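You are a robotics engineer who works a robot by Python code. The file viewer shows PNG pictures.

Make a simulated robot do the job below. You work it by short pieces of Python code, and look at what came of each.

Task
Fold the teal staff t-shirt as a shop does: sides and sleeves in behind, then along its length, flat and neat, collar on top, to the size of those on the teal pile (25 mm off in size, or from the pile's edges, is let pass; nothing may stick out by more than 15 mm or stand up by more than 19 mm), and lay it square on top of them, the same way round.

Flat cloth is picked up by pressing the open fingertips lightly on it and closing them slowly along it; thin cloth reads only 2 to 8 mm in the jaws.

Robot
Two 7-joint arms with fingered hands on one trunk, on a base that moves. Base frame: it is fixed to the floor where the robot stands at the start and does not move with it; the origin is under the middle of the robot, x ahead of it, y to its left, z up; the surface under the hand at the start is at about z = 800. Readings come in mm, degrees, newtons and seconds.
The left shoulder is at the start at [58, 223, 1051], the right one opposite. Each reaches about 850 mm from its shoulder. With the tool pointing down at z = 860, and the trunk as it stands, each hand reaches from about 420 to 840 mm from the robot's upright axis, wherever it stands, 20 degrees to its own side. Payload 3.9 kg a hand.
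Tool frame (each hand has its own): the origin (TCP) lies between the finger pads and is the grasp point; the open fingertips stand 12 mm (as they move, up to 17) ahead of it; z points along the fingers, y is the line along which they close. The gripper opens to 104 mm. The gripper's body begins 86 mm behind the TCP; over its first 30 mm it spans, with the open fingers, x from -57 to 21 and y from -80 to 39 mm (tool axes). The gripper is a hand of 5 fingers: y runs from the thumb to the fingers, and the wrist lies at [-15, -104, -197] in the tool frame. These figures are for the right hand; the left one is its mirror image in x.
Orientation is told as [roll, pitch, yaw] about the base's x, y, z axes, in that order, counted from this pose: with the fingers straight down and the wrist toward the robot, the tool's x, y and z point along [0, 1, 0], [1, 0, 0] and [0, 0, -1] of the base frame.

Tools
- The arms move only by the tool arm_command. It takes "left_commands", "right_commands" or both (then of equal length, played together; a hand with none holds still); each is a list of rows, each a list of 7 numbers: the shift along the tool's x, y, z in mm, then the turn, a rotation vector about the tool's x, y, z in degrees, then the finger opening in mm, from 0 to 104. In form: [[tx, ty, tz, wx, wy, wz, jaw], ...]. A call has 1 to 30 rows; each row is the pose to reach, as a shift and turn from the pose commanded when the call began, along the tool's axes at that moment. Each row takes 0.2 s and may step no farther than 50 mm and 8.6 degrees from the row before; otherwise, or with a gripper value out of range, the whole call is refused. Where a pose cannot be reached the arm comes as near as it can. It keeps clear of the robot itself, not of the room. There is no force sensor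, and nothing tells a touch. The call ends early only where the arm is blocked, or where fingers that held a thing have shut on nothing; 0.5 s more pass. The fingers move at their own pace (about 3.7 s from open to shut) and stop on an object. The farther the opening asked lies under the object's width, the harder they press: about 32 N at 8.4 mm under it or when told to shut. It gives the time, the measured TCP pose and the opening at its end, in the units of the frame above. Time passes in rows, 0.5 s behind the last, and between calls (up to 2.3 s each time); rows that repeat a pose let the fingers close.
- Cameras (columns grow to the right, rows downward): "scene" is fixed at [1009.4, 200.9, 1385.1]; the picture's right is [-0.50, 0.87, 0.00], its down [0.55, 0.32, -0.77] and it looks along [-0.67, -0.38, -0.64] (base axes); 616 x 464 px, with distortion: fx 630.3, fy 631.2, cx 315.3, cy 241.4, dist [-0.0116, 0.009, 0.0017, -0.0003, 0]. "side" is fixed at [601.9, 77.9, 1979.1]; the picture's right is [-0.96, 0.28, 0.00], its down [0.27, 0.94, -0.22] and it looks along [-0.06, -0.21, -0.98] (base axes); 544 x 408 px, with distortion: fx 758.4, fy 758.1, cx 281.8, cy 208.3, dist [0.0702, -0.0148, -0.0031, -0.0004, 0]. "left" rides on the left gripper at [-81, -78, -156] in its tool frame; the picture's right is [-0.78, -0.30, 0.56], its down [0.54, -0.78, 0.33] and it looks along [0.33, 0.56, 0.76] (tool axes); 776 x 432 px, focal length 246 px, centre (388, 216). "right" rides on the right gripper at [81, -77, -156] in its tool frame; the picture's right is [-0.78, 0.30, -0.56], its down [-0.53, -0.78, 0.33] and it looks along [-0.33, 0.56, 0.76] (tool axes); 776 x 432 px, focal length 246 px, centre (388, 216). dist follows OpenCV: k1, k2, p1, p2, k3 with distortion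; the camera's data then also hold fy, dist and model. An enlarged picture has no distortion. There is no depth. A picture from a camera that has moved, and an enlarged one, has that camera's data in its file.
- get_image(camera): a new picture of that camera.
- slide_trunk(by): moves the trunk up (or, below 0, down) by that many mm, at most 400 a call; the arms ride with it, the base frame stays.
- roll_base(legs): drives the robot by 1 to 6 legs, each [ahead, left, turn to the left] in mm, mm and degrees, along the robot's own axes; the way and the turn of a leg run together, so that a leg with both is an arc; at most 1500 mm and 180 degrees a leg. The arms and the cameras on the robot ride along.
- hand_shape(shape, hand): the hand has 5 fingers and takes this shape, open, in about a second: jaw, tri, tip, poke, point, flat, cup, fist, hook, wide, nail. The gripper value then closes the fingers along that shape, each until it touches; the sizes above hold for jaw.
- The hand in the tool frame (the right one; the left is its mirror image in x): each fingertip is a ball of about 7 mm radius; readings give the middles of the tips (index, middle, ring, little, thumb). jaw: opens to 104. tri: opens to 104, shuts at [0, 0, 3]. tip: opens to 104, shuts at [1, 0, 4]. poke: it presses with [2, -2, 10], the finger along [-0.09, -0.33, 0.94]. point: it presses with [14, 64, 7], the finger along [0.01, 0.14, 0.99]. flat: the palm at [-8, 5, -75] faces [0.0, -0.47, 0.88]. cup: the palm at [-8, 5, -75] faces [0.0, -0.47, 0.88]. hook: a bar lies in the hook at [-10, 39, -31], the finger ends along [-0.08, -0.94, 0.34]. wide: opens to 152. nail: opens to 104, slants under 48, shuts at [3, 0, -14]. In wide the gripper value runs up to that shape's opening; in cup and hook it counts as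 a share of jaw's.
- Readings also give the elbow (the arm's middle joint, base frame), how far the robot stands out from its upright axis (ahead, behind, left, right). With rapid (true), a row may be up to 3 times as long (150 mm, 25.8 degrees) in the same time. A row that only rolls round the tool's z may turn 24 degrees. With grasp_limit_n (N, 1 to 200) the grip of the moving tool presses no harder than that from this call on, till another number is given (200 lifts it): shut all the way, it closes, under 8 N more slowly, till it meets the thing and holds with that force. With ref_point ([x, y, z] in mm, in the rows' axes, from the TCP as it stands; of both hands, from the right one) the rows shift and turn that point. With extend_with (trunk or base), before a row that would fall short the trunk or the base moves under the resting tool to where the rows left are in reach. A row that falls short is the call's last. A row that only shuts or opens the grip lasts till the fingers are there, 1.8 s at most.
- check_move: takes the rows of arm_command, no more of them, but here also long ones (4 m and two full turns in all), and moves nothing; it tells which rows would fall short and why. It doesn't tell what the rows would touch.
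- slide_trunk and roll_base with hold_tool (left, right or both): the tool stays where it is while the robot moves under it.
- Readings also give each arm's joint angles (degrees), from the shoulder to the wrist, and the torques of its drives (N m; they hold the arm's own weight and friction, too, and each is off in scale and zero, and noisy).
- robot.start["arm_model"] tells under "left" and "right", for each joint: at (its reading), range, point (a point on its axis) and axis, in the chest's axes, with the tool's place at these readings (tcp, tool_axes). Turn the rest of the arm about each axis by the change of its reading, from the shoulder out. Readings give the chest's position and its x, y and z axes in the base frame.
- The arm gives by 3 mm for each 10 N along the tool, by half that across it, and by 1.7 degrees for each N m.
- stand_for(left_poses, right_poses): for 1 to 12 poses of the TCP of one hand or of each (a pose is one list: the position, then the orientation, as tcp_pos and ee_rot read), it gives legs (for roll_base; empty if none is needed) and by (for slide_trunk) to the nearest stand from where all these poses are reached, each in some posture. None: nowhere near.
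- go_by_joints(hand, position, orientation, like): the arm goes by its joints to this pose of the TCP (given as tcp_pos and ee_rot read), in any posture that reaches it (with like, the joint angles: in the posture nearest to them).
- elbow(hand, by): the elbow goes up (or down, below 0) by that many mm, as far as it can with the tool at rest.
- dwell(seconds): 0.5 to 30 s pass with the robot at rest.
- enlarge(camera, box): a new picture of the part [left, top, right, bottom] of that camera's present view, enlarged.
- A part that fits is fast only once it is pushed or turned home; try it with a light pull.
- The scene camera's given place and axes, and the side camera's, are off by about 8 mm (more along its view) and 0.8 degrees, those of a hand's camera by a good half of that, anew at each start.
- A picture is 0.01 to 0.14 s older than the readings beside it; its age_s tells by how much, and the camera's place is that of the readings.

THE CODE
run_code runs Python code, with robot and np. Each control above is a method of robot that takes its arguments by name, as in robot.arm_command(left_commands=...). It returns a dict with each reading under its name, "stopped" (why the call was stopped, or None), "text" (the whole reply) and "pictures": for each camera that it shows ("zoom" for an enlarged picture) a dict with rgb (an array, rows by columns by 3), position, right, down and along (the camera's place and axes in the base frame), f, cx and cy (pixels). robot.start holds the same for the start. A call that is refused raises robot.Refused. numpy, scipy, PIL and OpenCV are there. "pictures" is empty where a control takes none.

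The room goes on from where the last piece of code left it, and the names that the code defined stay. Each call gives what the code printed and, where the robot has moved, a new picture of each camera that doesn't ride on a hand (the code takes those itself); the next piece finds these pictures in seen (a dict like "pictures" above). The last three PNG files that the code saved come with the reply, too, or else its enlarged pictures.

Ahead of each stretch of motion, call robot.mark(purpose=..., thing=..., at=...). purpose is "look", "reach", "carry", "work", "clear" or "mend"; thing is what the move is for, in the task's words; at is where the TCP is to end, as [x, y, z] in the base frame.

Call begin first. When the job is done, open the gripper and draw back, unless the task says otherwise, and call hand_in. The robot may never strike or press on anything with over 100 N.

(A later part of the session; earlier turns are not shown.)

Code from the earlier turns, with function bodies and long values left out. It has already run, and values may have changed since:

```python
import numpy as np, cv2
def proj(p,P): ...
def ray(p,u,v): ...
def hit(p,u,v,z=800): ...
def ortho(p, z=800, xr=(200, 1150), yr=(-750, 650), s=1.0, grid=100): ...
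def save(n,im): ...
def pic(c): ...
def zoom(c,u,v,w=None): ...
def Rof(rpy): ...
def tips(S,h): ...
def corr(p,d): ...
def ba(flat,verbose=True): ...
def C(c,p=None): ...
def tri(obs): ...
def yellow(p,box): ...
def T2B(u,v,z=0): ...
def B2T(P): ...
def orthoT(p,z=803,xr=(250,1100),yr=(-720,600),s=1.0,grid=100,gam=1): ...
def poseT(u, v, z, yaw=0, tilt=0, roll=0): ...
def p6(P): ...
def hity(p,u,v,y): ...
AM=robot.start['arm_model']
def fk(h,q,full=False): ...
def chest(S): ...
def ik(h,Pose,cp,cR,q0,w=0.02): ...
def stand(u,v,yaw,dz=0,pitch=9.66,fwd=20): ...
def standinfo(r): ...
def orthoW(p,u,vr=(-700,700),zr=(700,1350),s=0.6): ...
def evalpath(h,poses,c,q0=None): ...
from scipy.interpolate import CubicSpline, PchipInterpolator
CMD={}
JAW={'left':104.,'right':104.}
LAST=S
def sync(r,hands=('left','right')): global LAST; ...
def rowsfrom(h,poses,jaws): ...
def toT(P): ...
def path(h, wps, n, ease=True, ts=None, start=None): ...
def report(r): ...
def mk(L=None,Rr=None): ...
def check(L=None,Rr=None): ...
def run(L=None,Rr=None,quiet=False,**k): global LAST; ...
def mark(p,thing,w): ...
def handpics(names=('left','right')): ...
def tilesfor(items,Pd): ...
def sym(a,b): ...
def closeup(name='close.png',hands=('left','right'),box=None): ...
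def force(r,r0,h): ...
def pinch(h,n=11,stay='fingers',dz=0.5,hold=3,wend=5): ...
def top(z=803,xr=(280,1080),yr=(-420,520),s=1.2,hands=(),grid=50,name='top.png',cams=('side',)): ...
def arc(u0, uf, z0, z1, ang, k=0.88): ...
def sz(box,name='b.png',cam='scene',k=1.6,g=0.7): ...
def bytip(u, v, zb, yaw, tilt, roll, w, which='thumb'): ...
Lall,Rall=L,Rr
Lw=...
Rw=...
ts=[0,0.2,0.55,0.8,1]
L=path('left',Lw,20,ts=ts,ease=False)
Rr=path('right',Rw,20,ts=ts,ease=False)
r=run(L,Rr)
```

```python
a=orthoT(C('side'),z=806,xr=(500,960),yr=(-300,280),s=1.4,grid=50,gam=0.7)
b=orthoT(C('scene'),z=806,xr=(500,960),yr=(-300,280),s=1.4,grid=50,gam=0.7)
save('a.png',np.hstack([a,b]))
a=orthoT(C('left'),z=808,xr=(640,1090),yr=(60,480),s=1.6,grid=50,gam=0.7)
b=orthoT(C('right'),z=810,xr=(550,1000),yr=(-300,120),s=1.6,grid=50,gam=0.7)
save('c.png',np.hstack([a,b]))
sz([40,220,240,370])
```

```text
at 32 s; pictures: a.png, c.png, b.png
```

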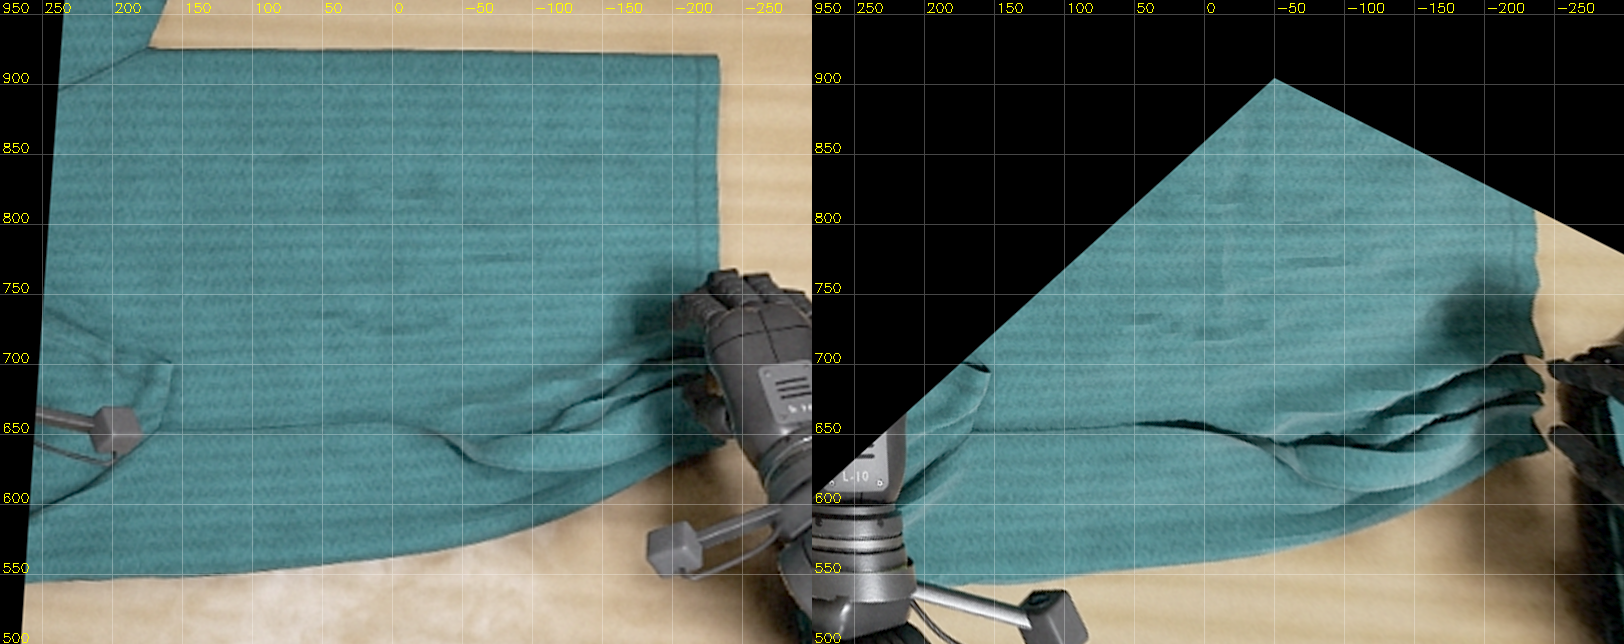

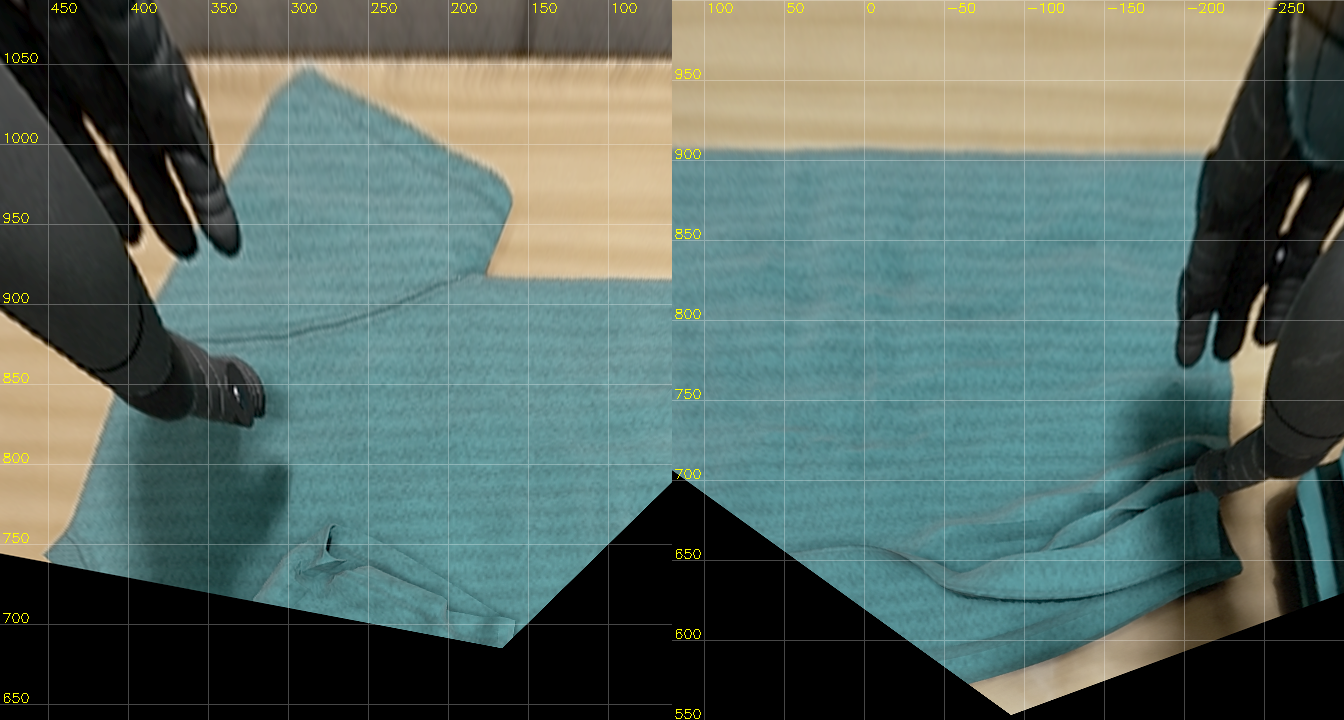

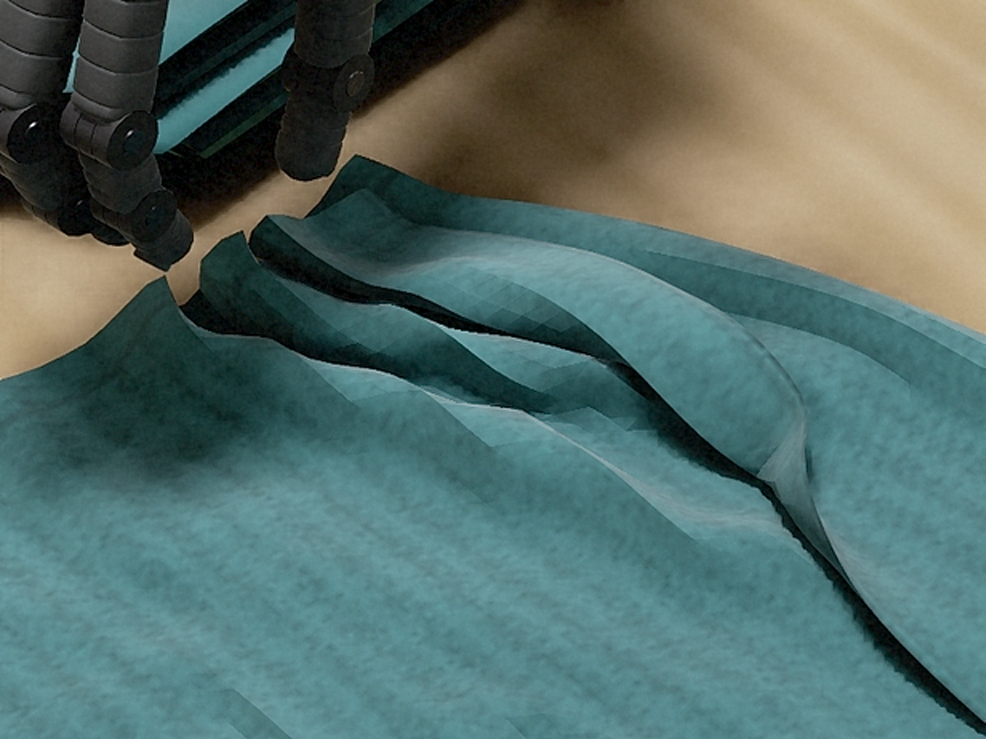

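```python
zA=C('right',robot.enlarge(camera='right',box=[60,150,420,400])['pictures']['zoom'])
zB=C('scene',robot.enlarge(camera='scene',box=[70,230,270,380])['pictures']['zoom'])
zC=C('side',robot.enlarge(camera='side',box=[160,90,320,260])['pictures']['zoom'])
def gridimg(z,k=2,g=0.7):
    im=cv2.resize((255*(z['rgb']/255.)**g).astype(np.uint8),None,fx=k,fy=k,interpolation=cv2.INTER_CUBIC);return im
save('a.png',gridimg(zA));save('b.png',gridimg(zB));save('c.png',gridimg(zC))
```

```text
at 32 s; pictures: a.png, b.png, c.png
```

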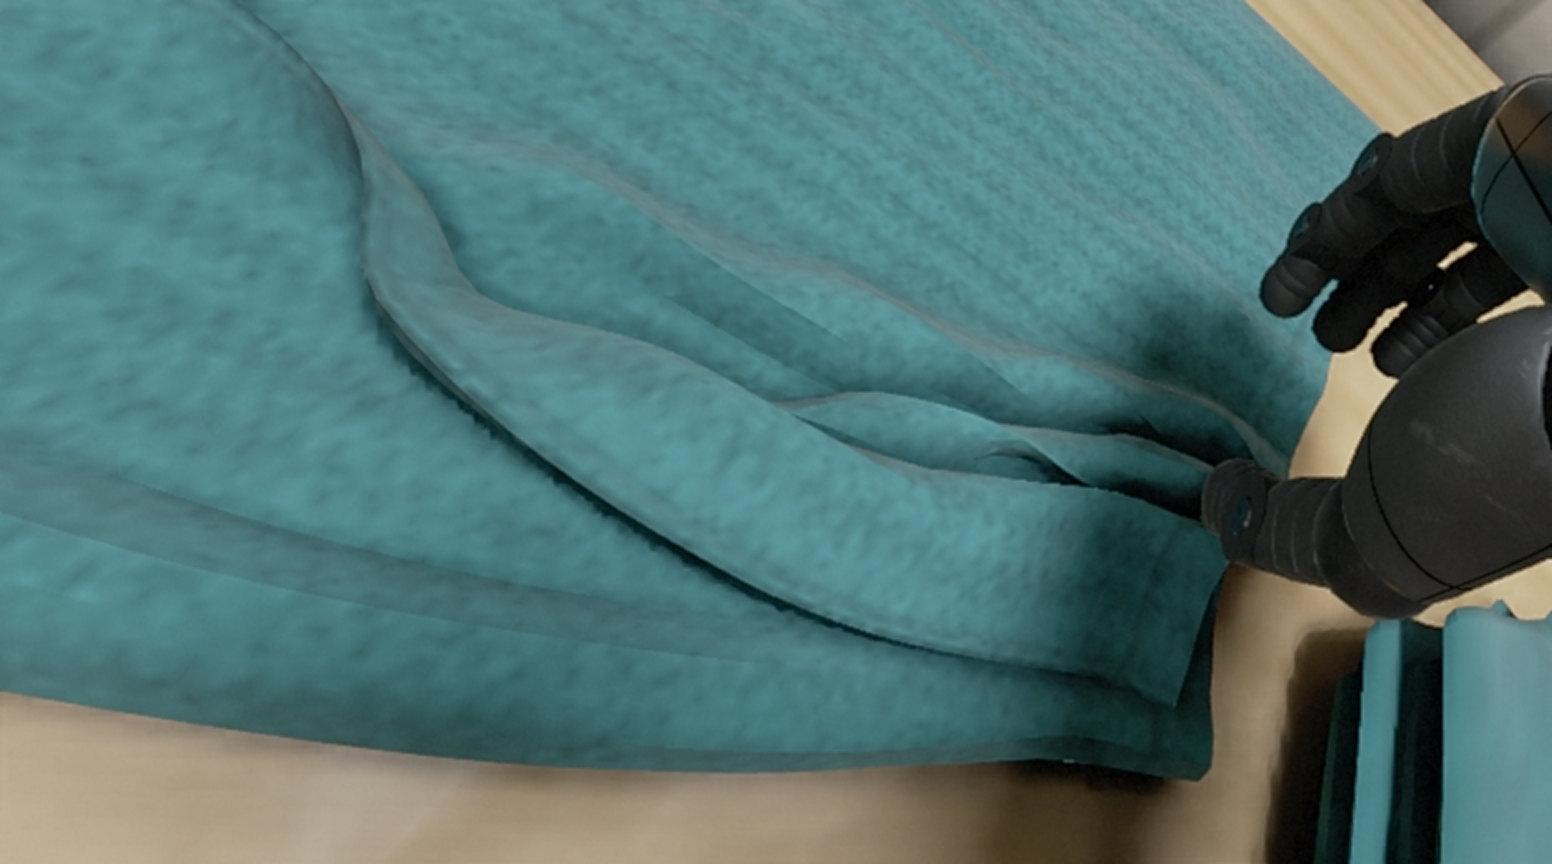

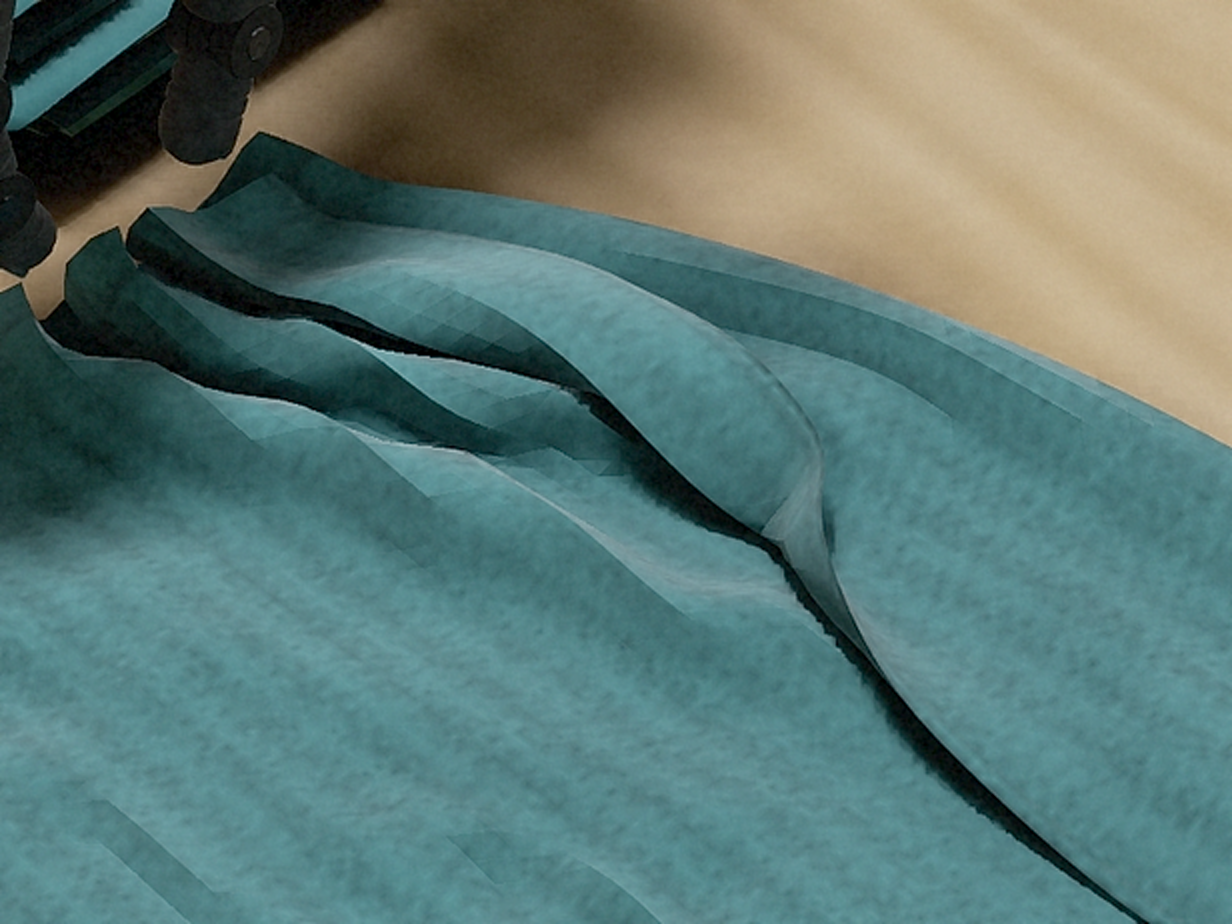

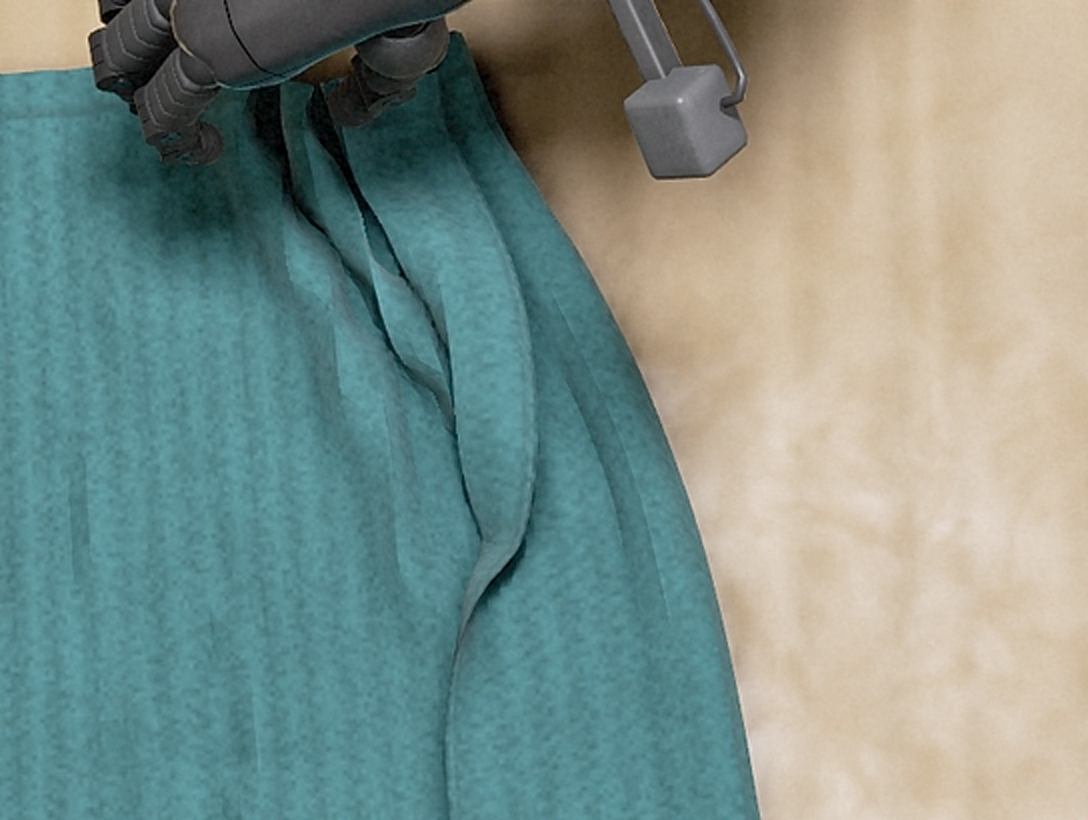

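```python
eA=np.array([(230,5),(300,65),(345,120),(362,180),(365,260),(385,315),(450,390),(550,465),(650,532),(780,597),(900,642),(1000,663),(1110,677),(1175,705)])/2
eB=np.array([(1130,905),(1000,795),(920,725),(865,640),(830,560),(822,460),(790,395),(720,328),(620,278),(520,243),(430,230),(335,220),(270,175)])/2
eC=np.array([(448,760),(455,660),(475,605),(520,550),(538,440),(530,340),(500,235),(462,160),(440,100)])/2
def dens(e,n=300):
    t=np.concatenate([[0],np.cumsum(np.linalg.norm(np.diff(e,axis=0),axis=1))]);return PchipInterpolator(t,e,axis=0)(np.linspace(0,t[-1],n))
def ctri(p1,e1,others,zr=(800,850)):
    for uv in e1:
        zs=np.arange(*zr,0.5);X=np.array([hit(p1,*uv,z) for z in zs]);out=[]
        for p2,e2 in others:
            q=proj(p2,X);d=np.linalg.norm(q[:,None]-dens(e2)[None],axis=2).min(1);i=d.argmin();out.append((B2T(X[i]).round(),round(d[i],1)))
        print(out)
ctri(zA,eA,[(zB,eB),(zC,eC)])
print('corner',B2T(tri([(zA,(1175/2,705/2)),(zB,(270/2,175/2))])[0]),'fold corner',B2T(tri([(zA,(1200/2,780/2)),(zB,(260/2,132/2))])[0]))
X,e=tri([(zA,(1243/2,515/2)),(zB,(260/2,42/2))]);print('thumb screw in tool',Rof(r['right_ee_rot']).T@(X-r['right_tcp_pos']),e,r['right_fingertips'])
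```

```text
[(array([657.,   3., 814.]), np.float64(0.5)), (array([656.,   1., 818.]), np.float64(0.2))]
[(array([653., -16., 821.]), np.float64(0.4)), (array([653., -15., 820.]), np.float64(0.0))]
[(array([638., -43., 848.]), np.float64(0.5)), (array([651., -26., 818.]), np.float64(0.2))]
[(array([635., -49., 842.]), np.float64(0.6)), (array([642., -39., 822.]), np.float64(0.2))]
[(array([634., -48., 816.]), np.float64(0.3)), (array([635., -47., 814.]), np.float64(0.2))]
[(array([626., -61., 826.]), np.float64(0.4)), (array([626., -62., 830.]), np.float64(0.1))]
[(array([623., -76., 827.]), np.float64(0.6)), (array([623., -76., 824.]), np.float64(0.1))]
[(array([621., -95., 828.]), np.float64(0.5)), (array([622., -95., 826.]), np.float64(0.1))]
[(array([ 621., -113.,  826.]), np.float64(0.8)), (array([ 622., -113.,  822.]), np.float64(0.3))]
[(array([ 624., -137.,  822.]), np.float64(0.6)), (array([ 625., -137.,  820.]), np.float64(0.1))]
[(array([ 630., -160.,  819.]), np.float64(1.0)), (array([ 631., -160.,  815.]), np.float64(0.4))]
[(array([ 637., -180.,  815.]), np.float64(0.7)), (array([ 639., -181.,  810.]), np.float64(0.5))]
[(array([ 648., -205.,  811.]), np.float64(0.2)), (array([ 647., -204.,  814.]), np.float64(0.1))]
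[(array([ 650., -221.,  814.]), np.float64(1.0)), (array([ 645., -215.,  826.]), np.float64(13.0))]
corner [ 650.11155275 -220.95192002  814.68300157] fold corner [ 641.7611913  -236.02612079  812.36804904]
thumb screw in tool [  8.79541737 -35.0868282  -18.18966988] [array([ 0.1, -0. ]), array([0.1, 0. ])] [[6.5, 25.4, 3.4], [-11.1, 25.1, 3.9], [-26.6, 24.6, -0.3], [-42.6, 26.8, -11.9], [-0.6, -25.5, 3.5]]
at 32 s; pictures: none, as the robot has not moved
```

```python
Rw=[bytip(630,-110,856,-8,26,0,44),bytip(598,-72,832,-18,36,0,46),bytip(606,-74,813,-20,38,0,46),bytip(629,-92,811,-18,38,0,46),bytip(638,-130,811,-12,38,0,46)]
Rr=path('right',Rw,20,ts=[0,0.25,0.45,0.6,0.8,1],ease=False)
mark('mend','turned-back hem edge of the teal t-shirt',Rw[-1])
r=run(None,Rr)
sz([70,230,270,380])
closeup(hands=('right',),box=[220,150,500,380])
```

```text
t 36.7 stopped None base [ 1.  -0.4] 12.7 chest [21.3, -0.3, 1056.1]
left meas [799.  287.3 870.8   0.3  30.   -0.1] cmd [800.4 286.  869.3  -0.   30.    0. ] w 24.7 
   tipbottom [870.1 870.1 873.3 884.4 851.4] tq [17.93, 0.72, 6.75, 0.61, -0.14, 1.05, 0.06] q [ 92.  13. -84.  39.  49. -24.  36.]
right meas [ 657.6 -134.2  839.7  -12.3   38.     0.4] cmd [ 659.7 -134.6  839.1  -12.    38.    -0. ] w 44.6 
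   tipbottom [847.8 847.9 851.  862.2 810.6] tq [15.94, -2.87, 4.96, -0.84, -0.74, 0.83, 0.18] q [ 122.   35. -144.  114. -164.   82.  -46.]
at 37 s; pictures: scene, side, b.png, close.png
```

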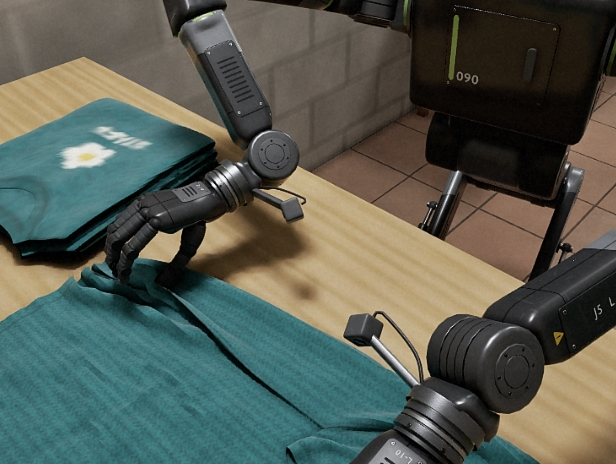

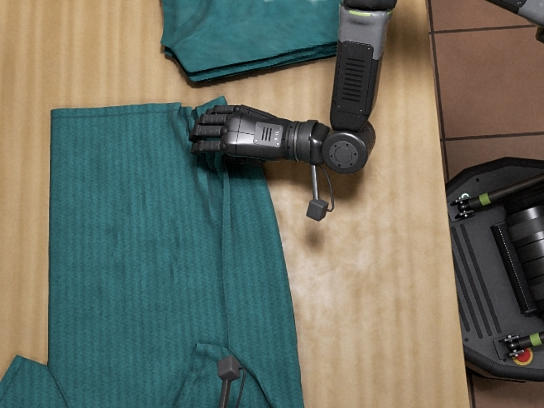

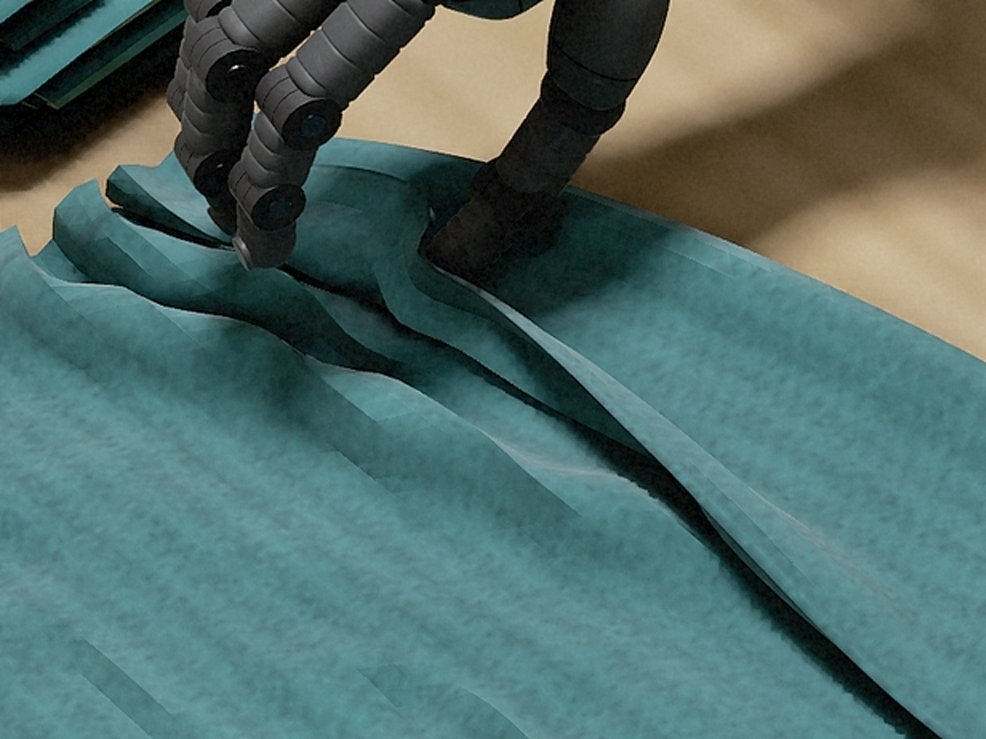

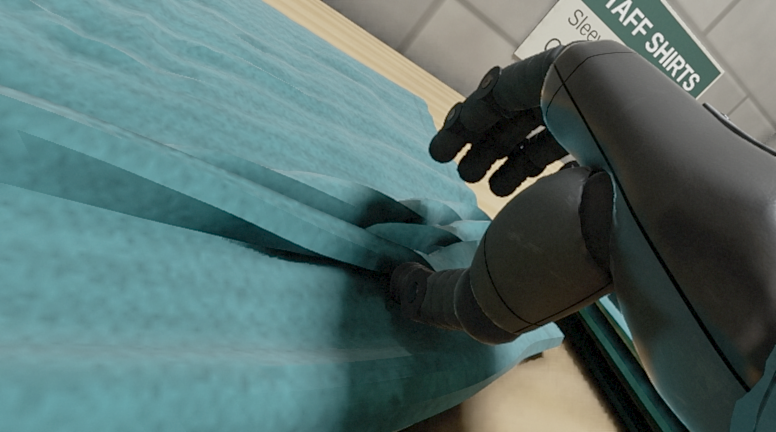

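```python
zA=C('right',robot.enlarge(camera='right',box=[290,235,440,340])['pictures']['zoom'])
zB=C('scene',robot.enlarge(camera='scene',box=[105,245,208,322])['pictures']['zoom'])
zC=C('side',robot.enlarge(camera='side',box=[160,85,290,215])['pictures']['zoom'])
save('a.png',gridimg(zA,1.6,0.5));save('b.png',gridimg(zB,1.6,0.5));save('c.png',gridimg(zC,1.6,0.6))
print(r['right_elbow'],proj(zA,tips(r,'right')[4])*1.6,proj(zB,tips(r,'right')[4])*1.6)
```

```text
[318.0, -401.0, 1139.9] [661.06067197 443.66643819] [553.91011627 359.99978573]
at 37 s; pictures: a.png, b.png, c.png
```

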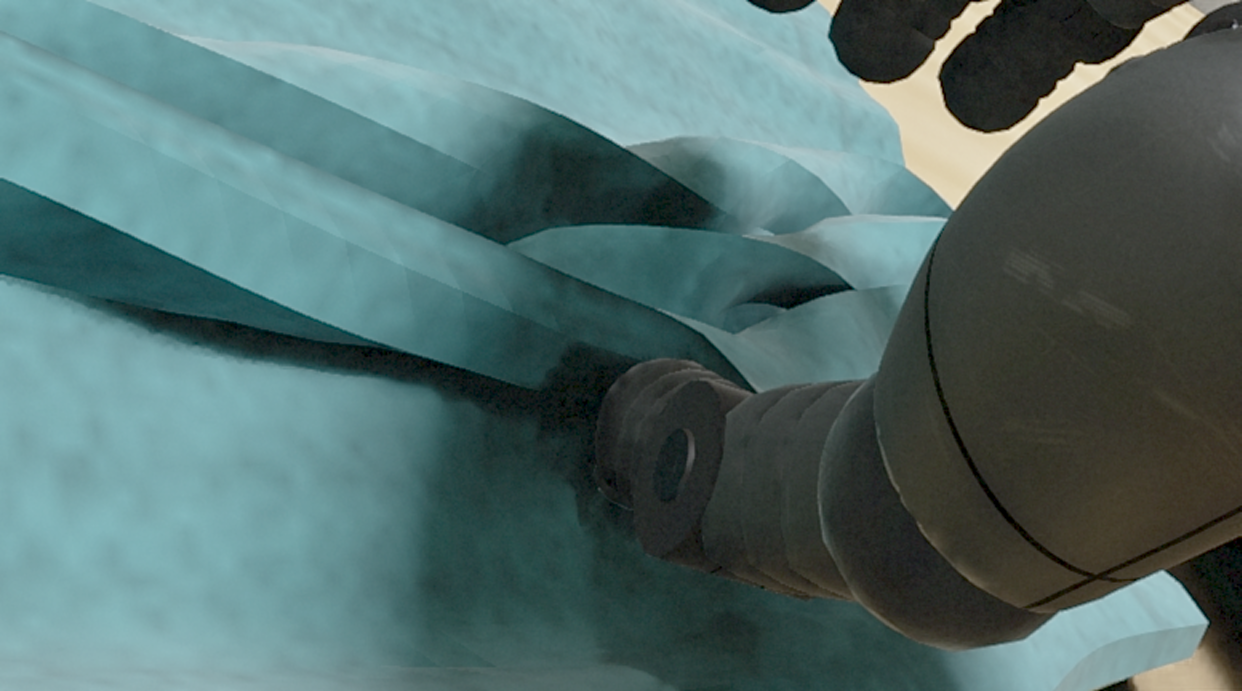

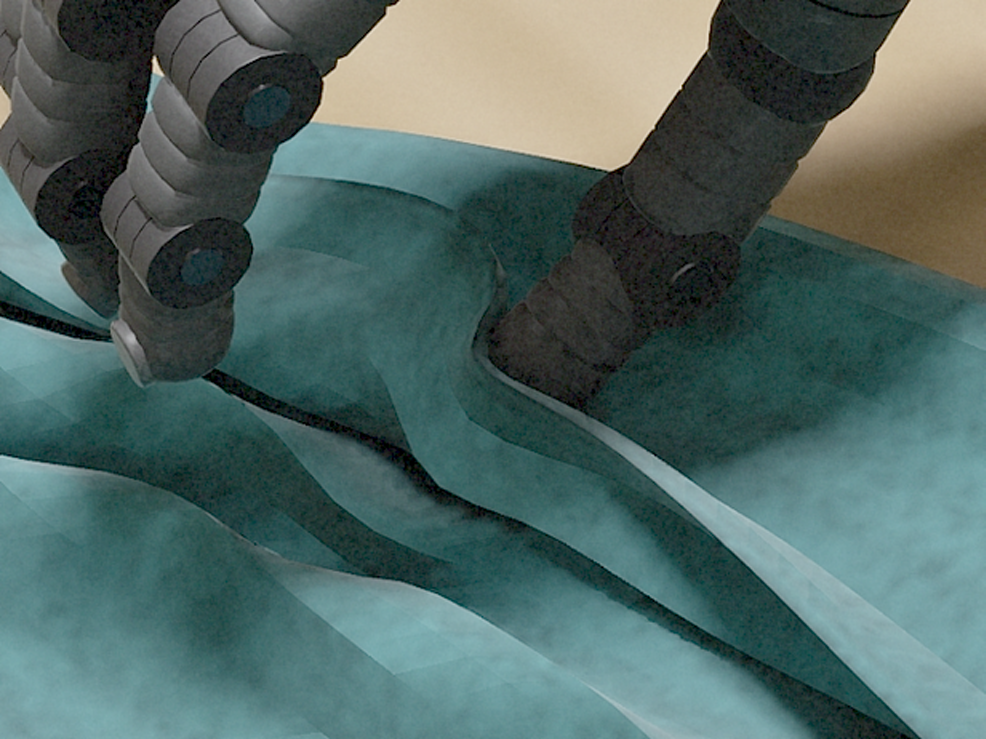

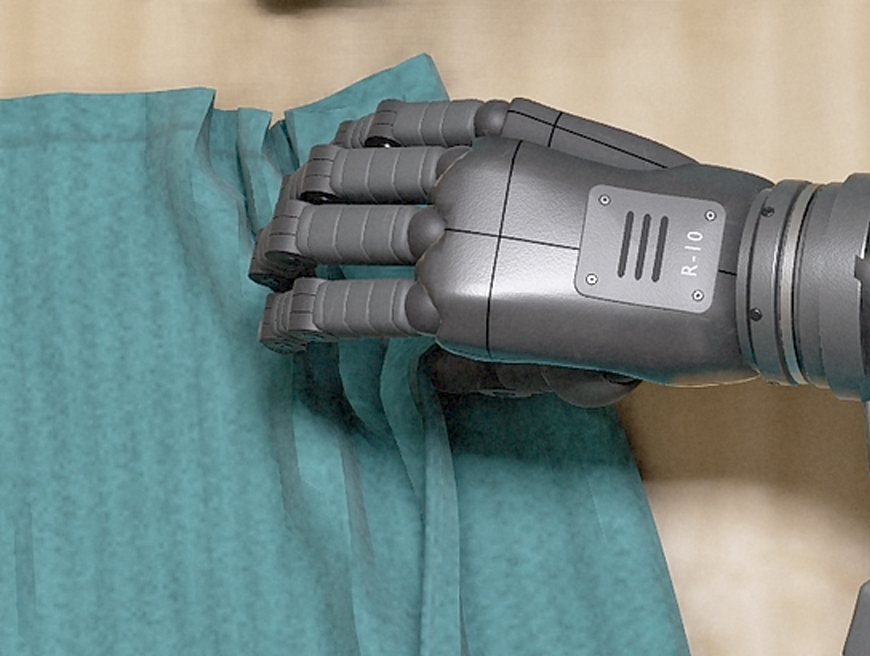

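```python
Rw=[bytip(655,-148,812,-6,34,0,50),bytip(680,-172,815,0,28,0,56)]
Rr=path('right',Rw,9,ease=False)
mark('mend','turned-back hem edge of the teal t-shirt',Rw[-1])
r=run(None,Rr)
zA=C('right',robot.enlarge(camera='right',box=[230,190,500,380])['pictures']['zoom'])
zB=C('scene',robot.enlarge(camera='scene',box=[60,225,230,350])['pictures']['zoom'])
save('a.png',gridimg(zA,1.5,0.55));save('b.png',gridimg(zB,1.6,0.55))
```

```text
t 38.2 stopped None base [ 1.  -0.4] 12.7 chest [21.3, -0.5, 1056.3]
left meas [799.1 287.1 871.    0.3  30.   -0.1] cmd [800.4 286.  869.3  -0.   30.    0. ] w 24.7 
   tipbottom [870.3 870.3 873.5 884.6 851.6] tq [17.8, 0.69, 6.76, 0.48, -0.08, 1.12, 0.05] q [ 92.  13. -84.  39.  49. -24.  36.]
right meas [ 668.7 -140.8  841.1   -9.    35.4   -0.1] cmd [ 709.9 -172.   841.3   -0.    28.     0. ] w 47.5 
   tipbottom [848.5 848.5 851.9 863.3 813.5] tq [15.95, -2.49, 4.94, -1.25, -0.74, 0.6, 0.17] q [ 126.   36. -147.  112. -164.   74.  -48.]
at 38 s; pictures: scene, side, a.png, b.png
```

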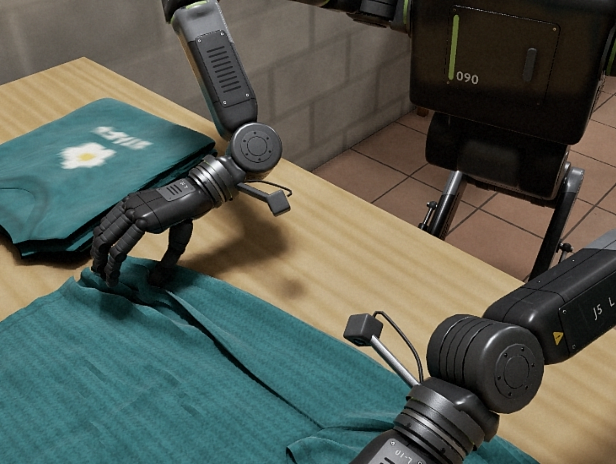

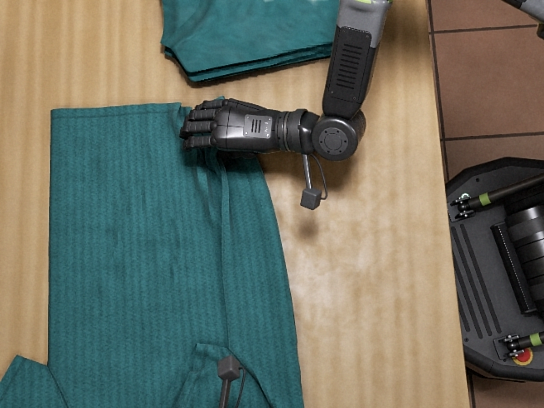

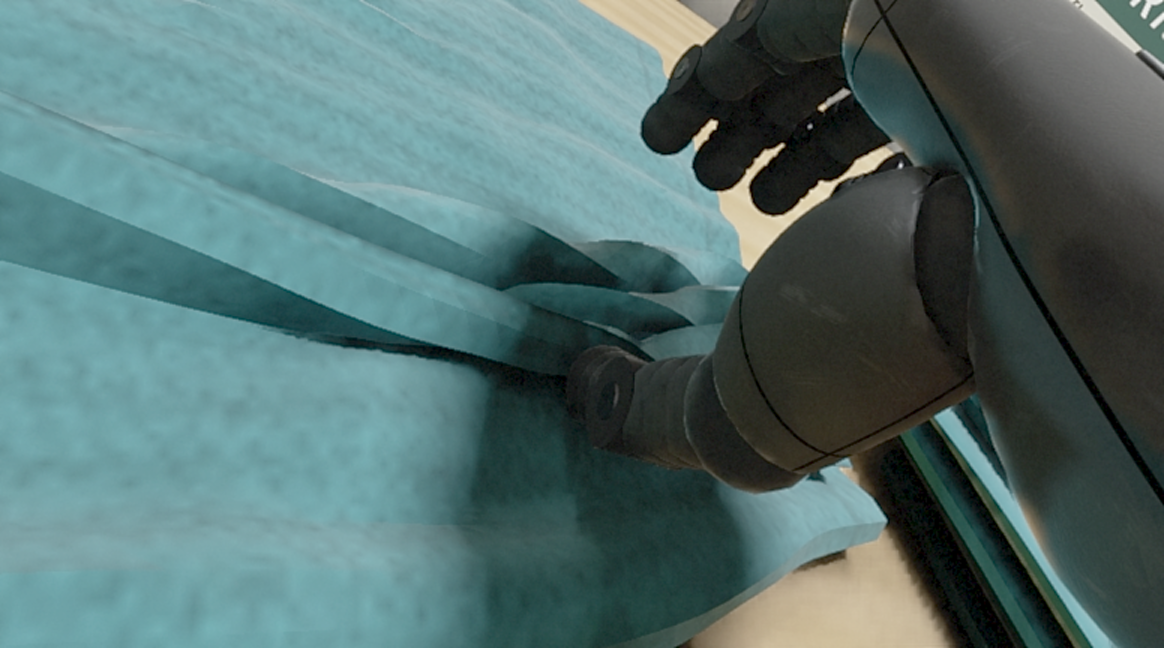

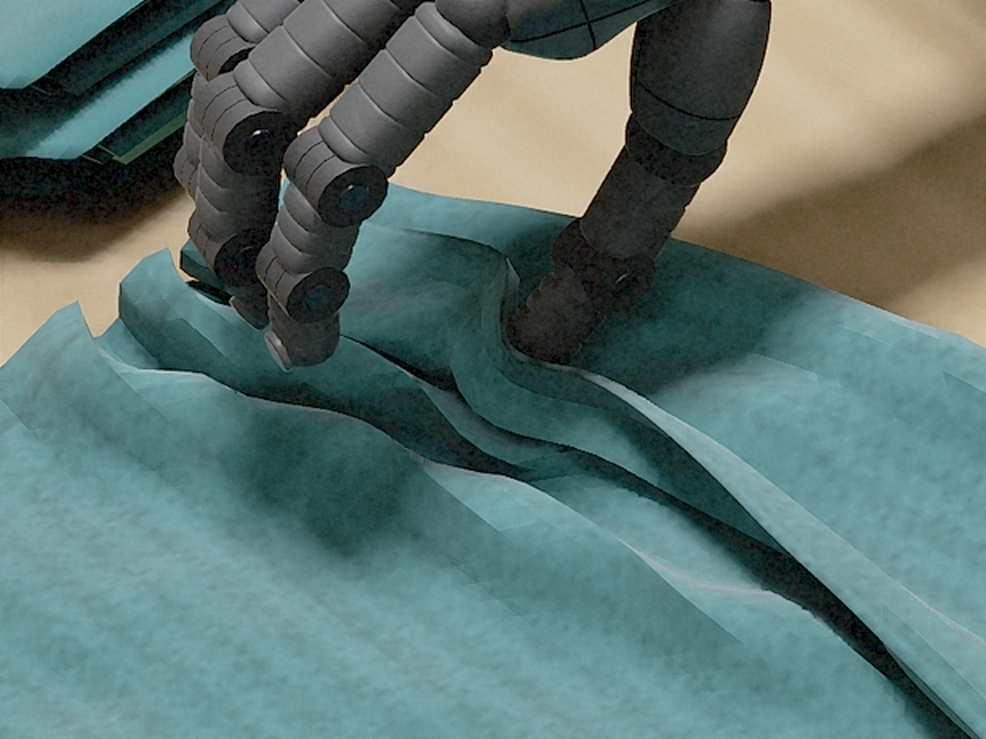

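```python
print(r['text'][-900:])
cp,cR=chest(r)
def family(h,Pose,cp,cR,n=60,seed=0):
    rng=np.random.default_rng(seed);lo,hi=np.array(AM[h]['range']).T;out=[]
    for i in range(n):
        q0=lo+(hi-lo)*rng.random(7);q,e=ik(h,Pose,cp,cR,q0,w=0.002)
        if e<2:
            el=cp+cR@fk(h,q,True)[2][3];out.append((round(np.minimum(q-lo,hi-q).min()),q.round(),B2T(el).round()))
    return sorted(out,key=lambda t:-t[0])
for m in family('right',(np.array(r['right_tcp_pos']),Rof(r['right_ee_rot'])),cp,cR,40)[:16]: print(m)
```

```text
bow: [379.0, 275.0, 1009.0]
right_tcp_pos: [620.9, -285.5, 841.1]
right_ee_rot: [-0.1, -35.4, -21.8]
right_gripper_width: 47.5
right_shape: jaw
right_fingertips: [[5.9, 31.1, 4.4], [-10.9, 30.6, 4.1], [-27.6, 31.9, 0.9], [-43.4, 33.5, -12.0], [-0.8, -32.2, 2.4]]
right_joint angles: [125.5, 36.2, -147.0, 112.2, -163.8, 73.7, -47.6]
right_joint torques: [15.95, -2.49, 4.94, -1.25, -0.74, 0.6, 0.17]
right_elbow: [309.0, -408.0, 1153.0]
right hand out of reach, approached as far as the arm can: row 3 (row 3: joint 3, 5 at its end (1 is at the shoulder); short by 8.0 mm and 2.0 degrees)
right joints allow a turn about the tool's z of: [290.0, 0.0]
trunk travel left (down, up): [-175.0, 216.0]
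robot x, y, heading: [0.9, -0.6, -0.1]
stands out: [880.0, 420.0, 340.0, 490.0]
chest position: [21.3, -0.5, 1056.3]
chest axes: [[0.9855, 0.0001, -0.1698], [0.0, 1.0, 0.0004], [0.1698, -0.0004, 0.9855]]
(32, array([ 53.,  46., -50., 112.,  -7., -79.,  72.]), array([ 325., -384.,  884.]))
(32, array([ 81.,  53., -87., 112.,   2., -80.,  94.]), array([ 359., -403.,  983.]))
(32, array([ 31.,  10.,  -8., 112., -21., -68.,  29.]), array([ 253., -229.,  757.]))
(32, array([ 86.,  53., -94., 112.,   3., -79.,  97.]), array([ 364., -402., 1000.]))
(32, array([ 33.,  17., -13., 112., -19., -70.,  36.]), array([ 264., -264.,  768.]))
(32, array([ 49.,  43., -45., 112.,  -9., -78.,  68.]), array([ 318., -376.,  867.]))
(32, array([ 59.,  49., -59., 112.,  -5., -79.,  78.]), array([ 335., -394.,  909.]))
(32, array([ 49.,  43., -45., 112.,  -8., -78.,  69.]), array([ 319., -376.,  868.]))
(28, array([ 106.,   49., -119.,  112.,    9.,  -78.,  112.]), array([ 380., -386., 1066.]))
(23, array([ 110.,   48., -124.,  112.,   10.,  -77.,  115.]), array([ 383., -379., 1081.]))
(17, array([ 31.,  -6.,   5., 112., -24., -61.,  11.]), array([ 233., -143.,  753.]))
(7, array([  31.,    2.,   -1.,  112.,  157.,   64., -160.]), array([ 241., -185.,  751.]))
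(7, array([  31.,    1.,   -0.,  112.,  157.,   64., -162.]), array([ 240., -179.,  751.]))
(6, array([-60., 139.,  41., 112.,  14., -75., 125.]), array([ 391., -352., 1125.]))
(3, array([  33.,   18.,  -14.,  112.,  161.,   71., -143.]), array([ 266., -269.,  770.]))
(3, array([-55., 144.,  33., 112.,  16., -73., 132.]), array([ 393., -328., 1152.]))
at 38 s; pictures: none, as the robot has not moved
```

```python
def run(L=None,Rr=None,quiet=False,**k):
    global LAST
    r=robot.arm_command(**mk(L,Rr),**k);LAST=r
    for h,A in(('left',L),('right',Rr)):
        if A is not None: CMD[h]=poseT(*A[-1][:6]);JAW[h]=float(A[-1][6])
    odd=[l for l in r['text'].split('\n') if any(w in l for w in('out of reach','stopped','short by','blocked'))]
    if r['stopped'] or odd: print('!!',odd);sync(r,[h for h,A in(('left',L),('right',Rr)) if A is not None])
    if not quiet: report(r)
    return r
def ok(L=None,Rr=None):
    t=robot.check_move(**mk(L,Rr))['text'];t='\n'.join(l for l in t.split('\n') if 'fingertips' not in l);print(t[:900]);return t.startswith('every row')
sync(r,['right']);JAW['right']=48.
print(B2T(tips(r,'right')[4]))
Rw=[bytip(647,-141,812,-9,26,0,50),bytip(662,-156,813,-4,20,0,58),bytip(682,-175,815,2,18,0,66)]
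Rr=path('right',Rw,12,ease=False)
ok(None,Rr)
```

```text
[ 644.04491529 -137.75137181  820.49198065]
every row is in reach
at 38 s; pictures: scene, side
```

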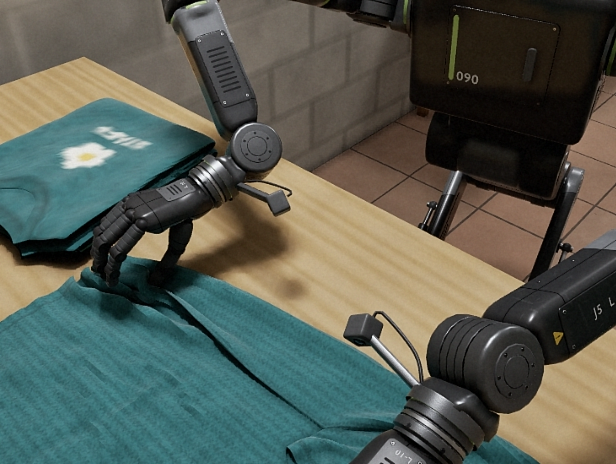

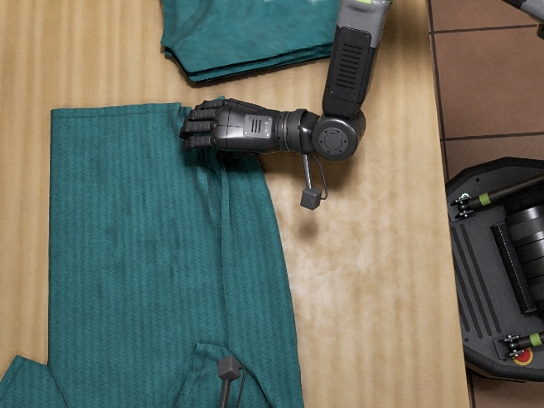

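```python
r=run(None,Rr)
zA=C('right',robot.enlarge(camera='right',box=[230,190,500,400])['pictures']['zoom'])
zB=C('scene',robot.enlarge(camera='scene',box=[60,225,230,350])['pictures']['zoom'])
save('a.png',gridimg(zA,1.5,0.55));save('b.png',gridimg(zB,1.6,0.55))
```

```text
t 41.1 stopped None base [ 1.  -0.4] 12.7 chest [22.0, -0.7, 1055.1]
left meas [799.4 287.  871.3   0.3  30.   -0.1] cmd [800.4 286.  869.3  -0.   30.    0. ] w 24.7 
   tipbottom [870.6 870.6 873.8 884.9 851.9] tq [17.51, 1.08, 6.91, 0.67, -0.12, 1.03, 0.09] q [ 92.  13. -84.  40.  49. -24.  36.]
right meas [ 719.8 -173.7  838.     1.7   18.3    0. ] cmd [ 719.6 -173.7  837.4    2.    18.     0. ] w 66.1 
   tipbottom [839.1 839.9 844.2 855.2 815. ] tq [15.88, -3.49, 6.18, -0.74, -0.77, 0.03, 0.25] q [ 118.   52. -126.   96. -143.   44.  -92.]
at 41 s; pictures: scene, side, a.png, b.png
```

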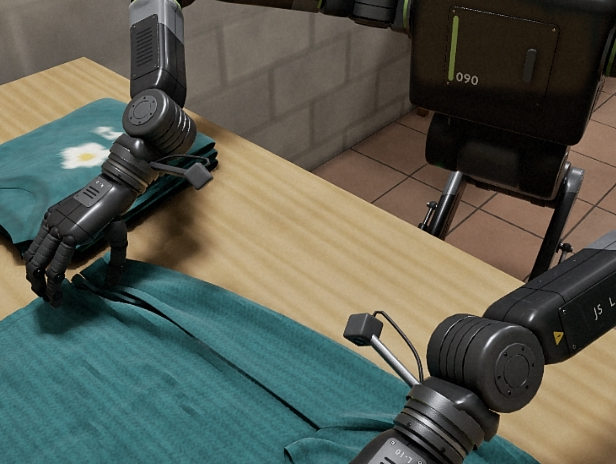

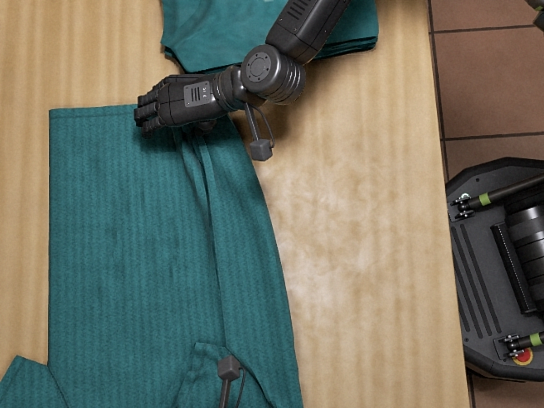

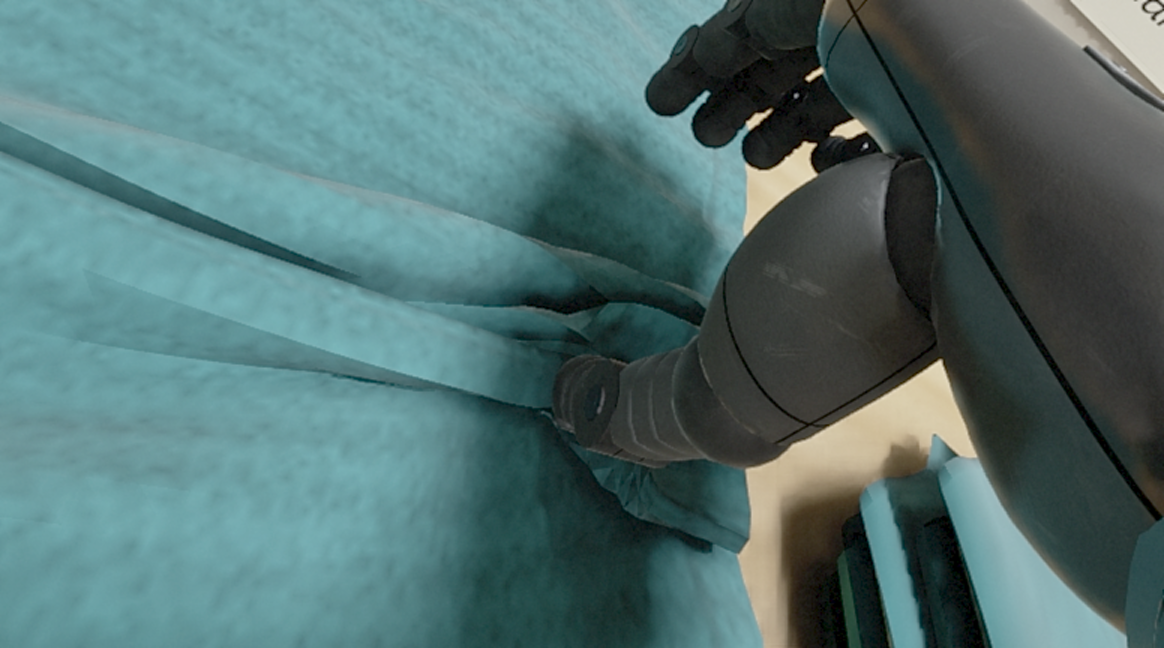

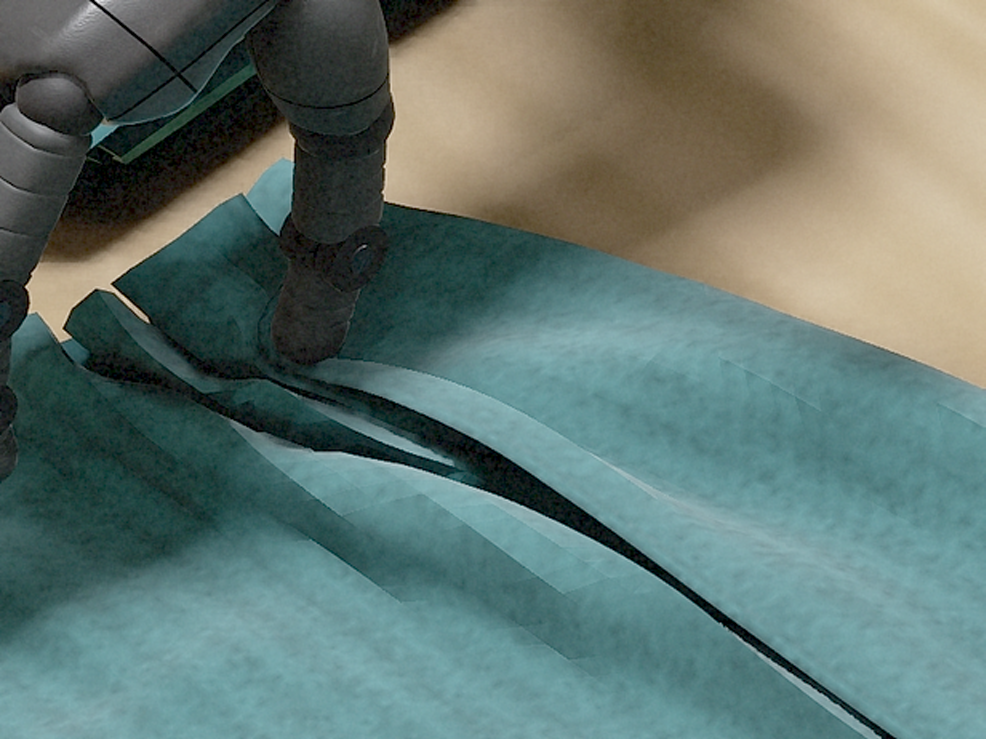

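```python
X,e=tri([(zA,(740/1.5,553/1.5)),(zB,(243/1.6,193/1.6))]);print('corner',B2T(X),e)
a=orthoT(C('right'),z=810,xr=(560,800),yr=(-290,-50),s=2.5,grid=25,gam=0.55)
b=orthoT(C('scene',robot.enlarge(camera='scene',box=[40,215,260,380])['pictures']['zoom']),z=810,xr=(560,800),yr=(-290,-50),s=2.5,grid=25,gam=0.55)
save('a.png',np.hstack([a,b]))
def span(th,fi,roll=0):
    # ball-bottom points of thumb and finger line -> TCP row
    th=np.array(th,float)+[0,0,7];fi=np.array(fi,float)+[0,0,7.7]
    d=fi-th;D=np.linalg.norm(d);w=D-15
    yaw=np.degrees(np.arctan2(d[1],d[0]));tilt=np.degrees(np.arcsin(d[2]/D))
    return bytip(th[0],th[1],th[2]-7,yaw,tilt,roll,w)
```

```text
corner [ 664.06845817 -224.08409351  823.05290443] [array([ 4.3, -0.3]), array([2.7, 3. ])]
at 41 s; pictures: a.png
```

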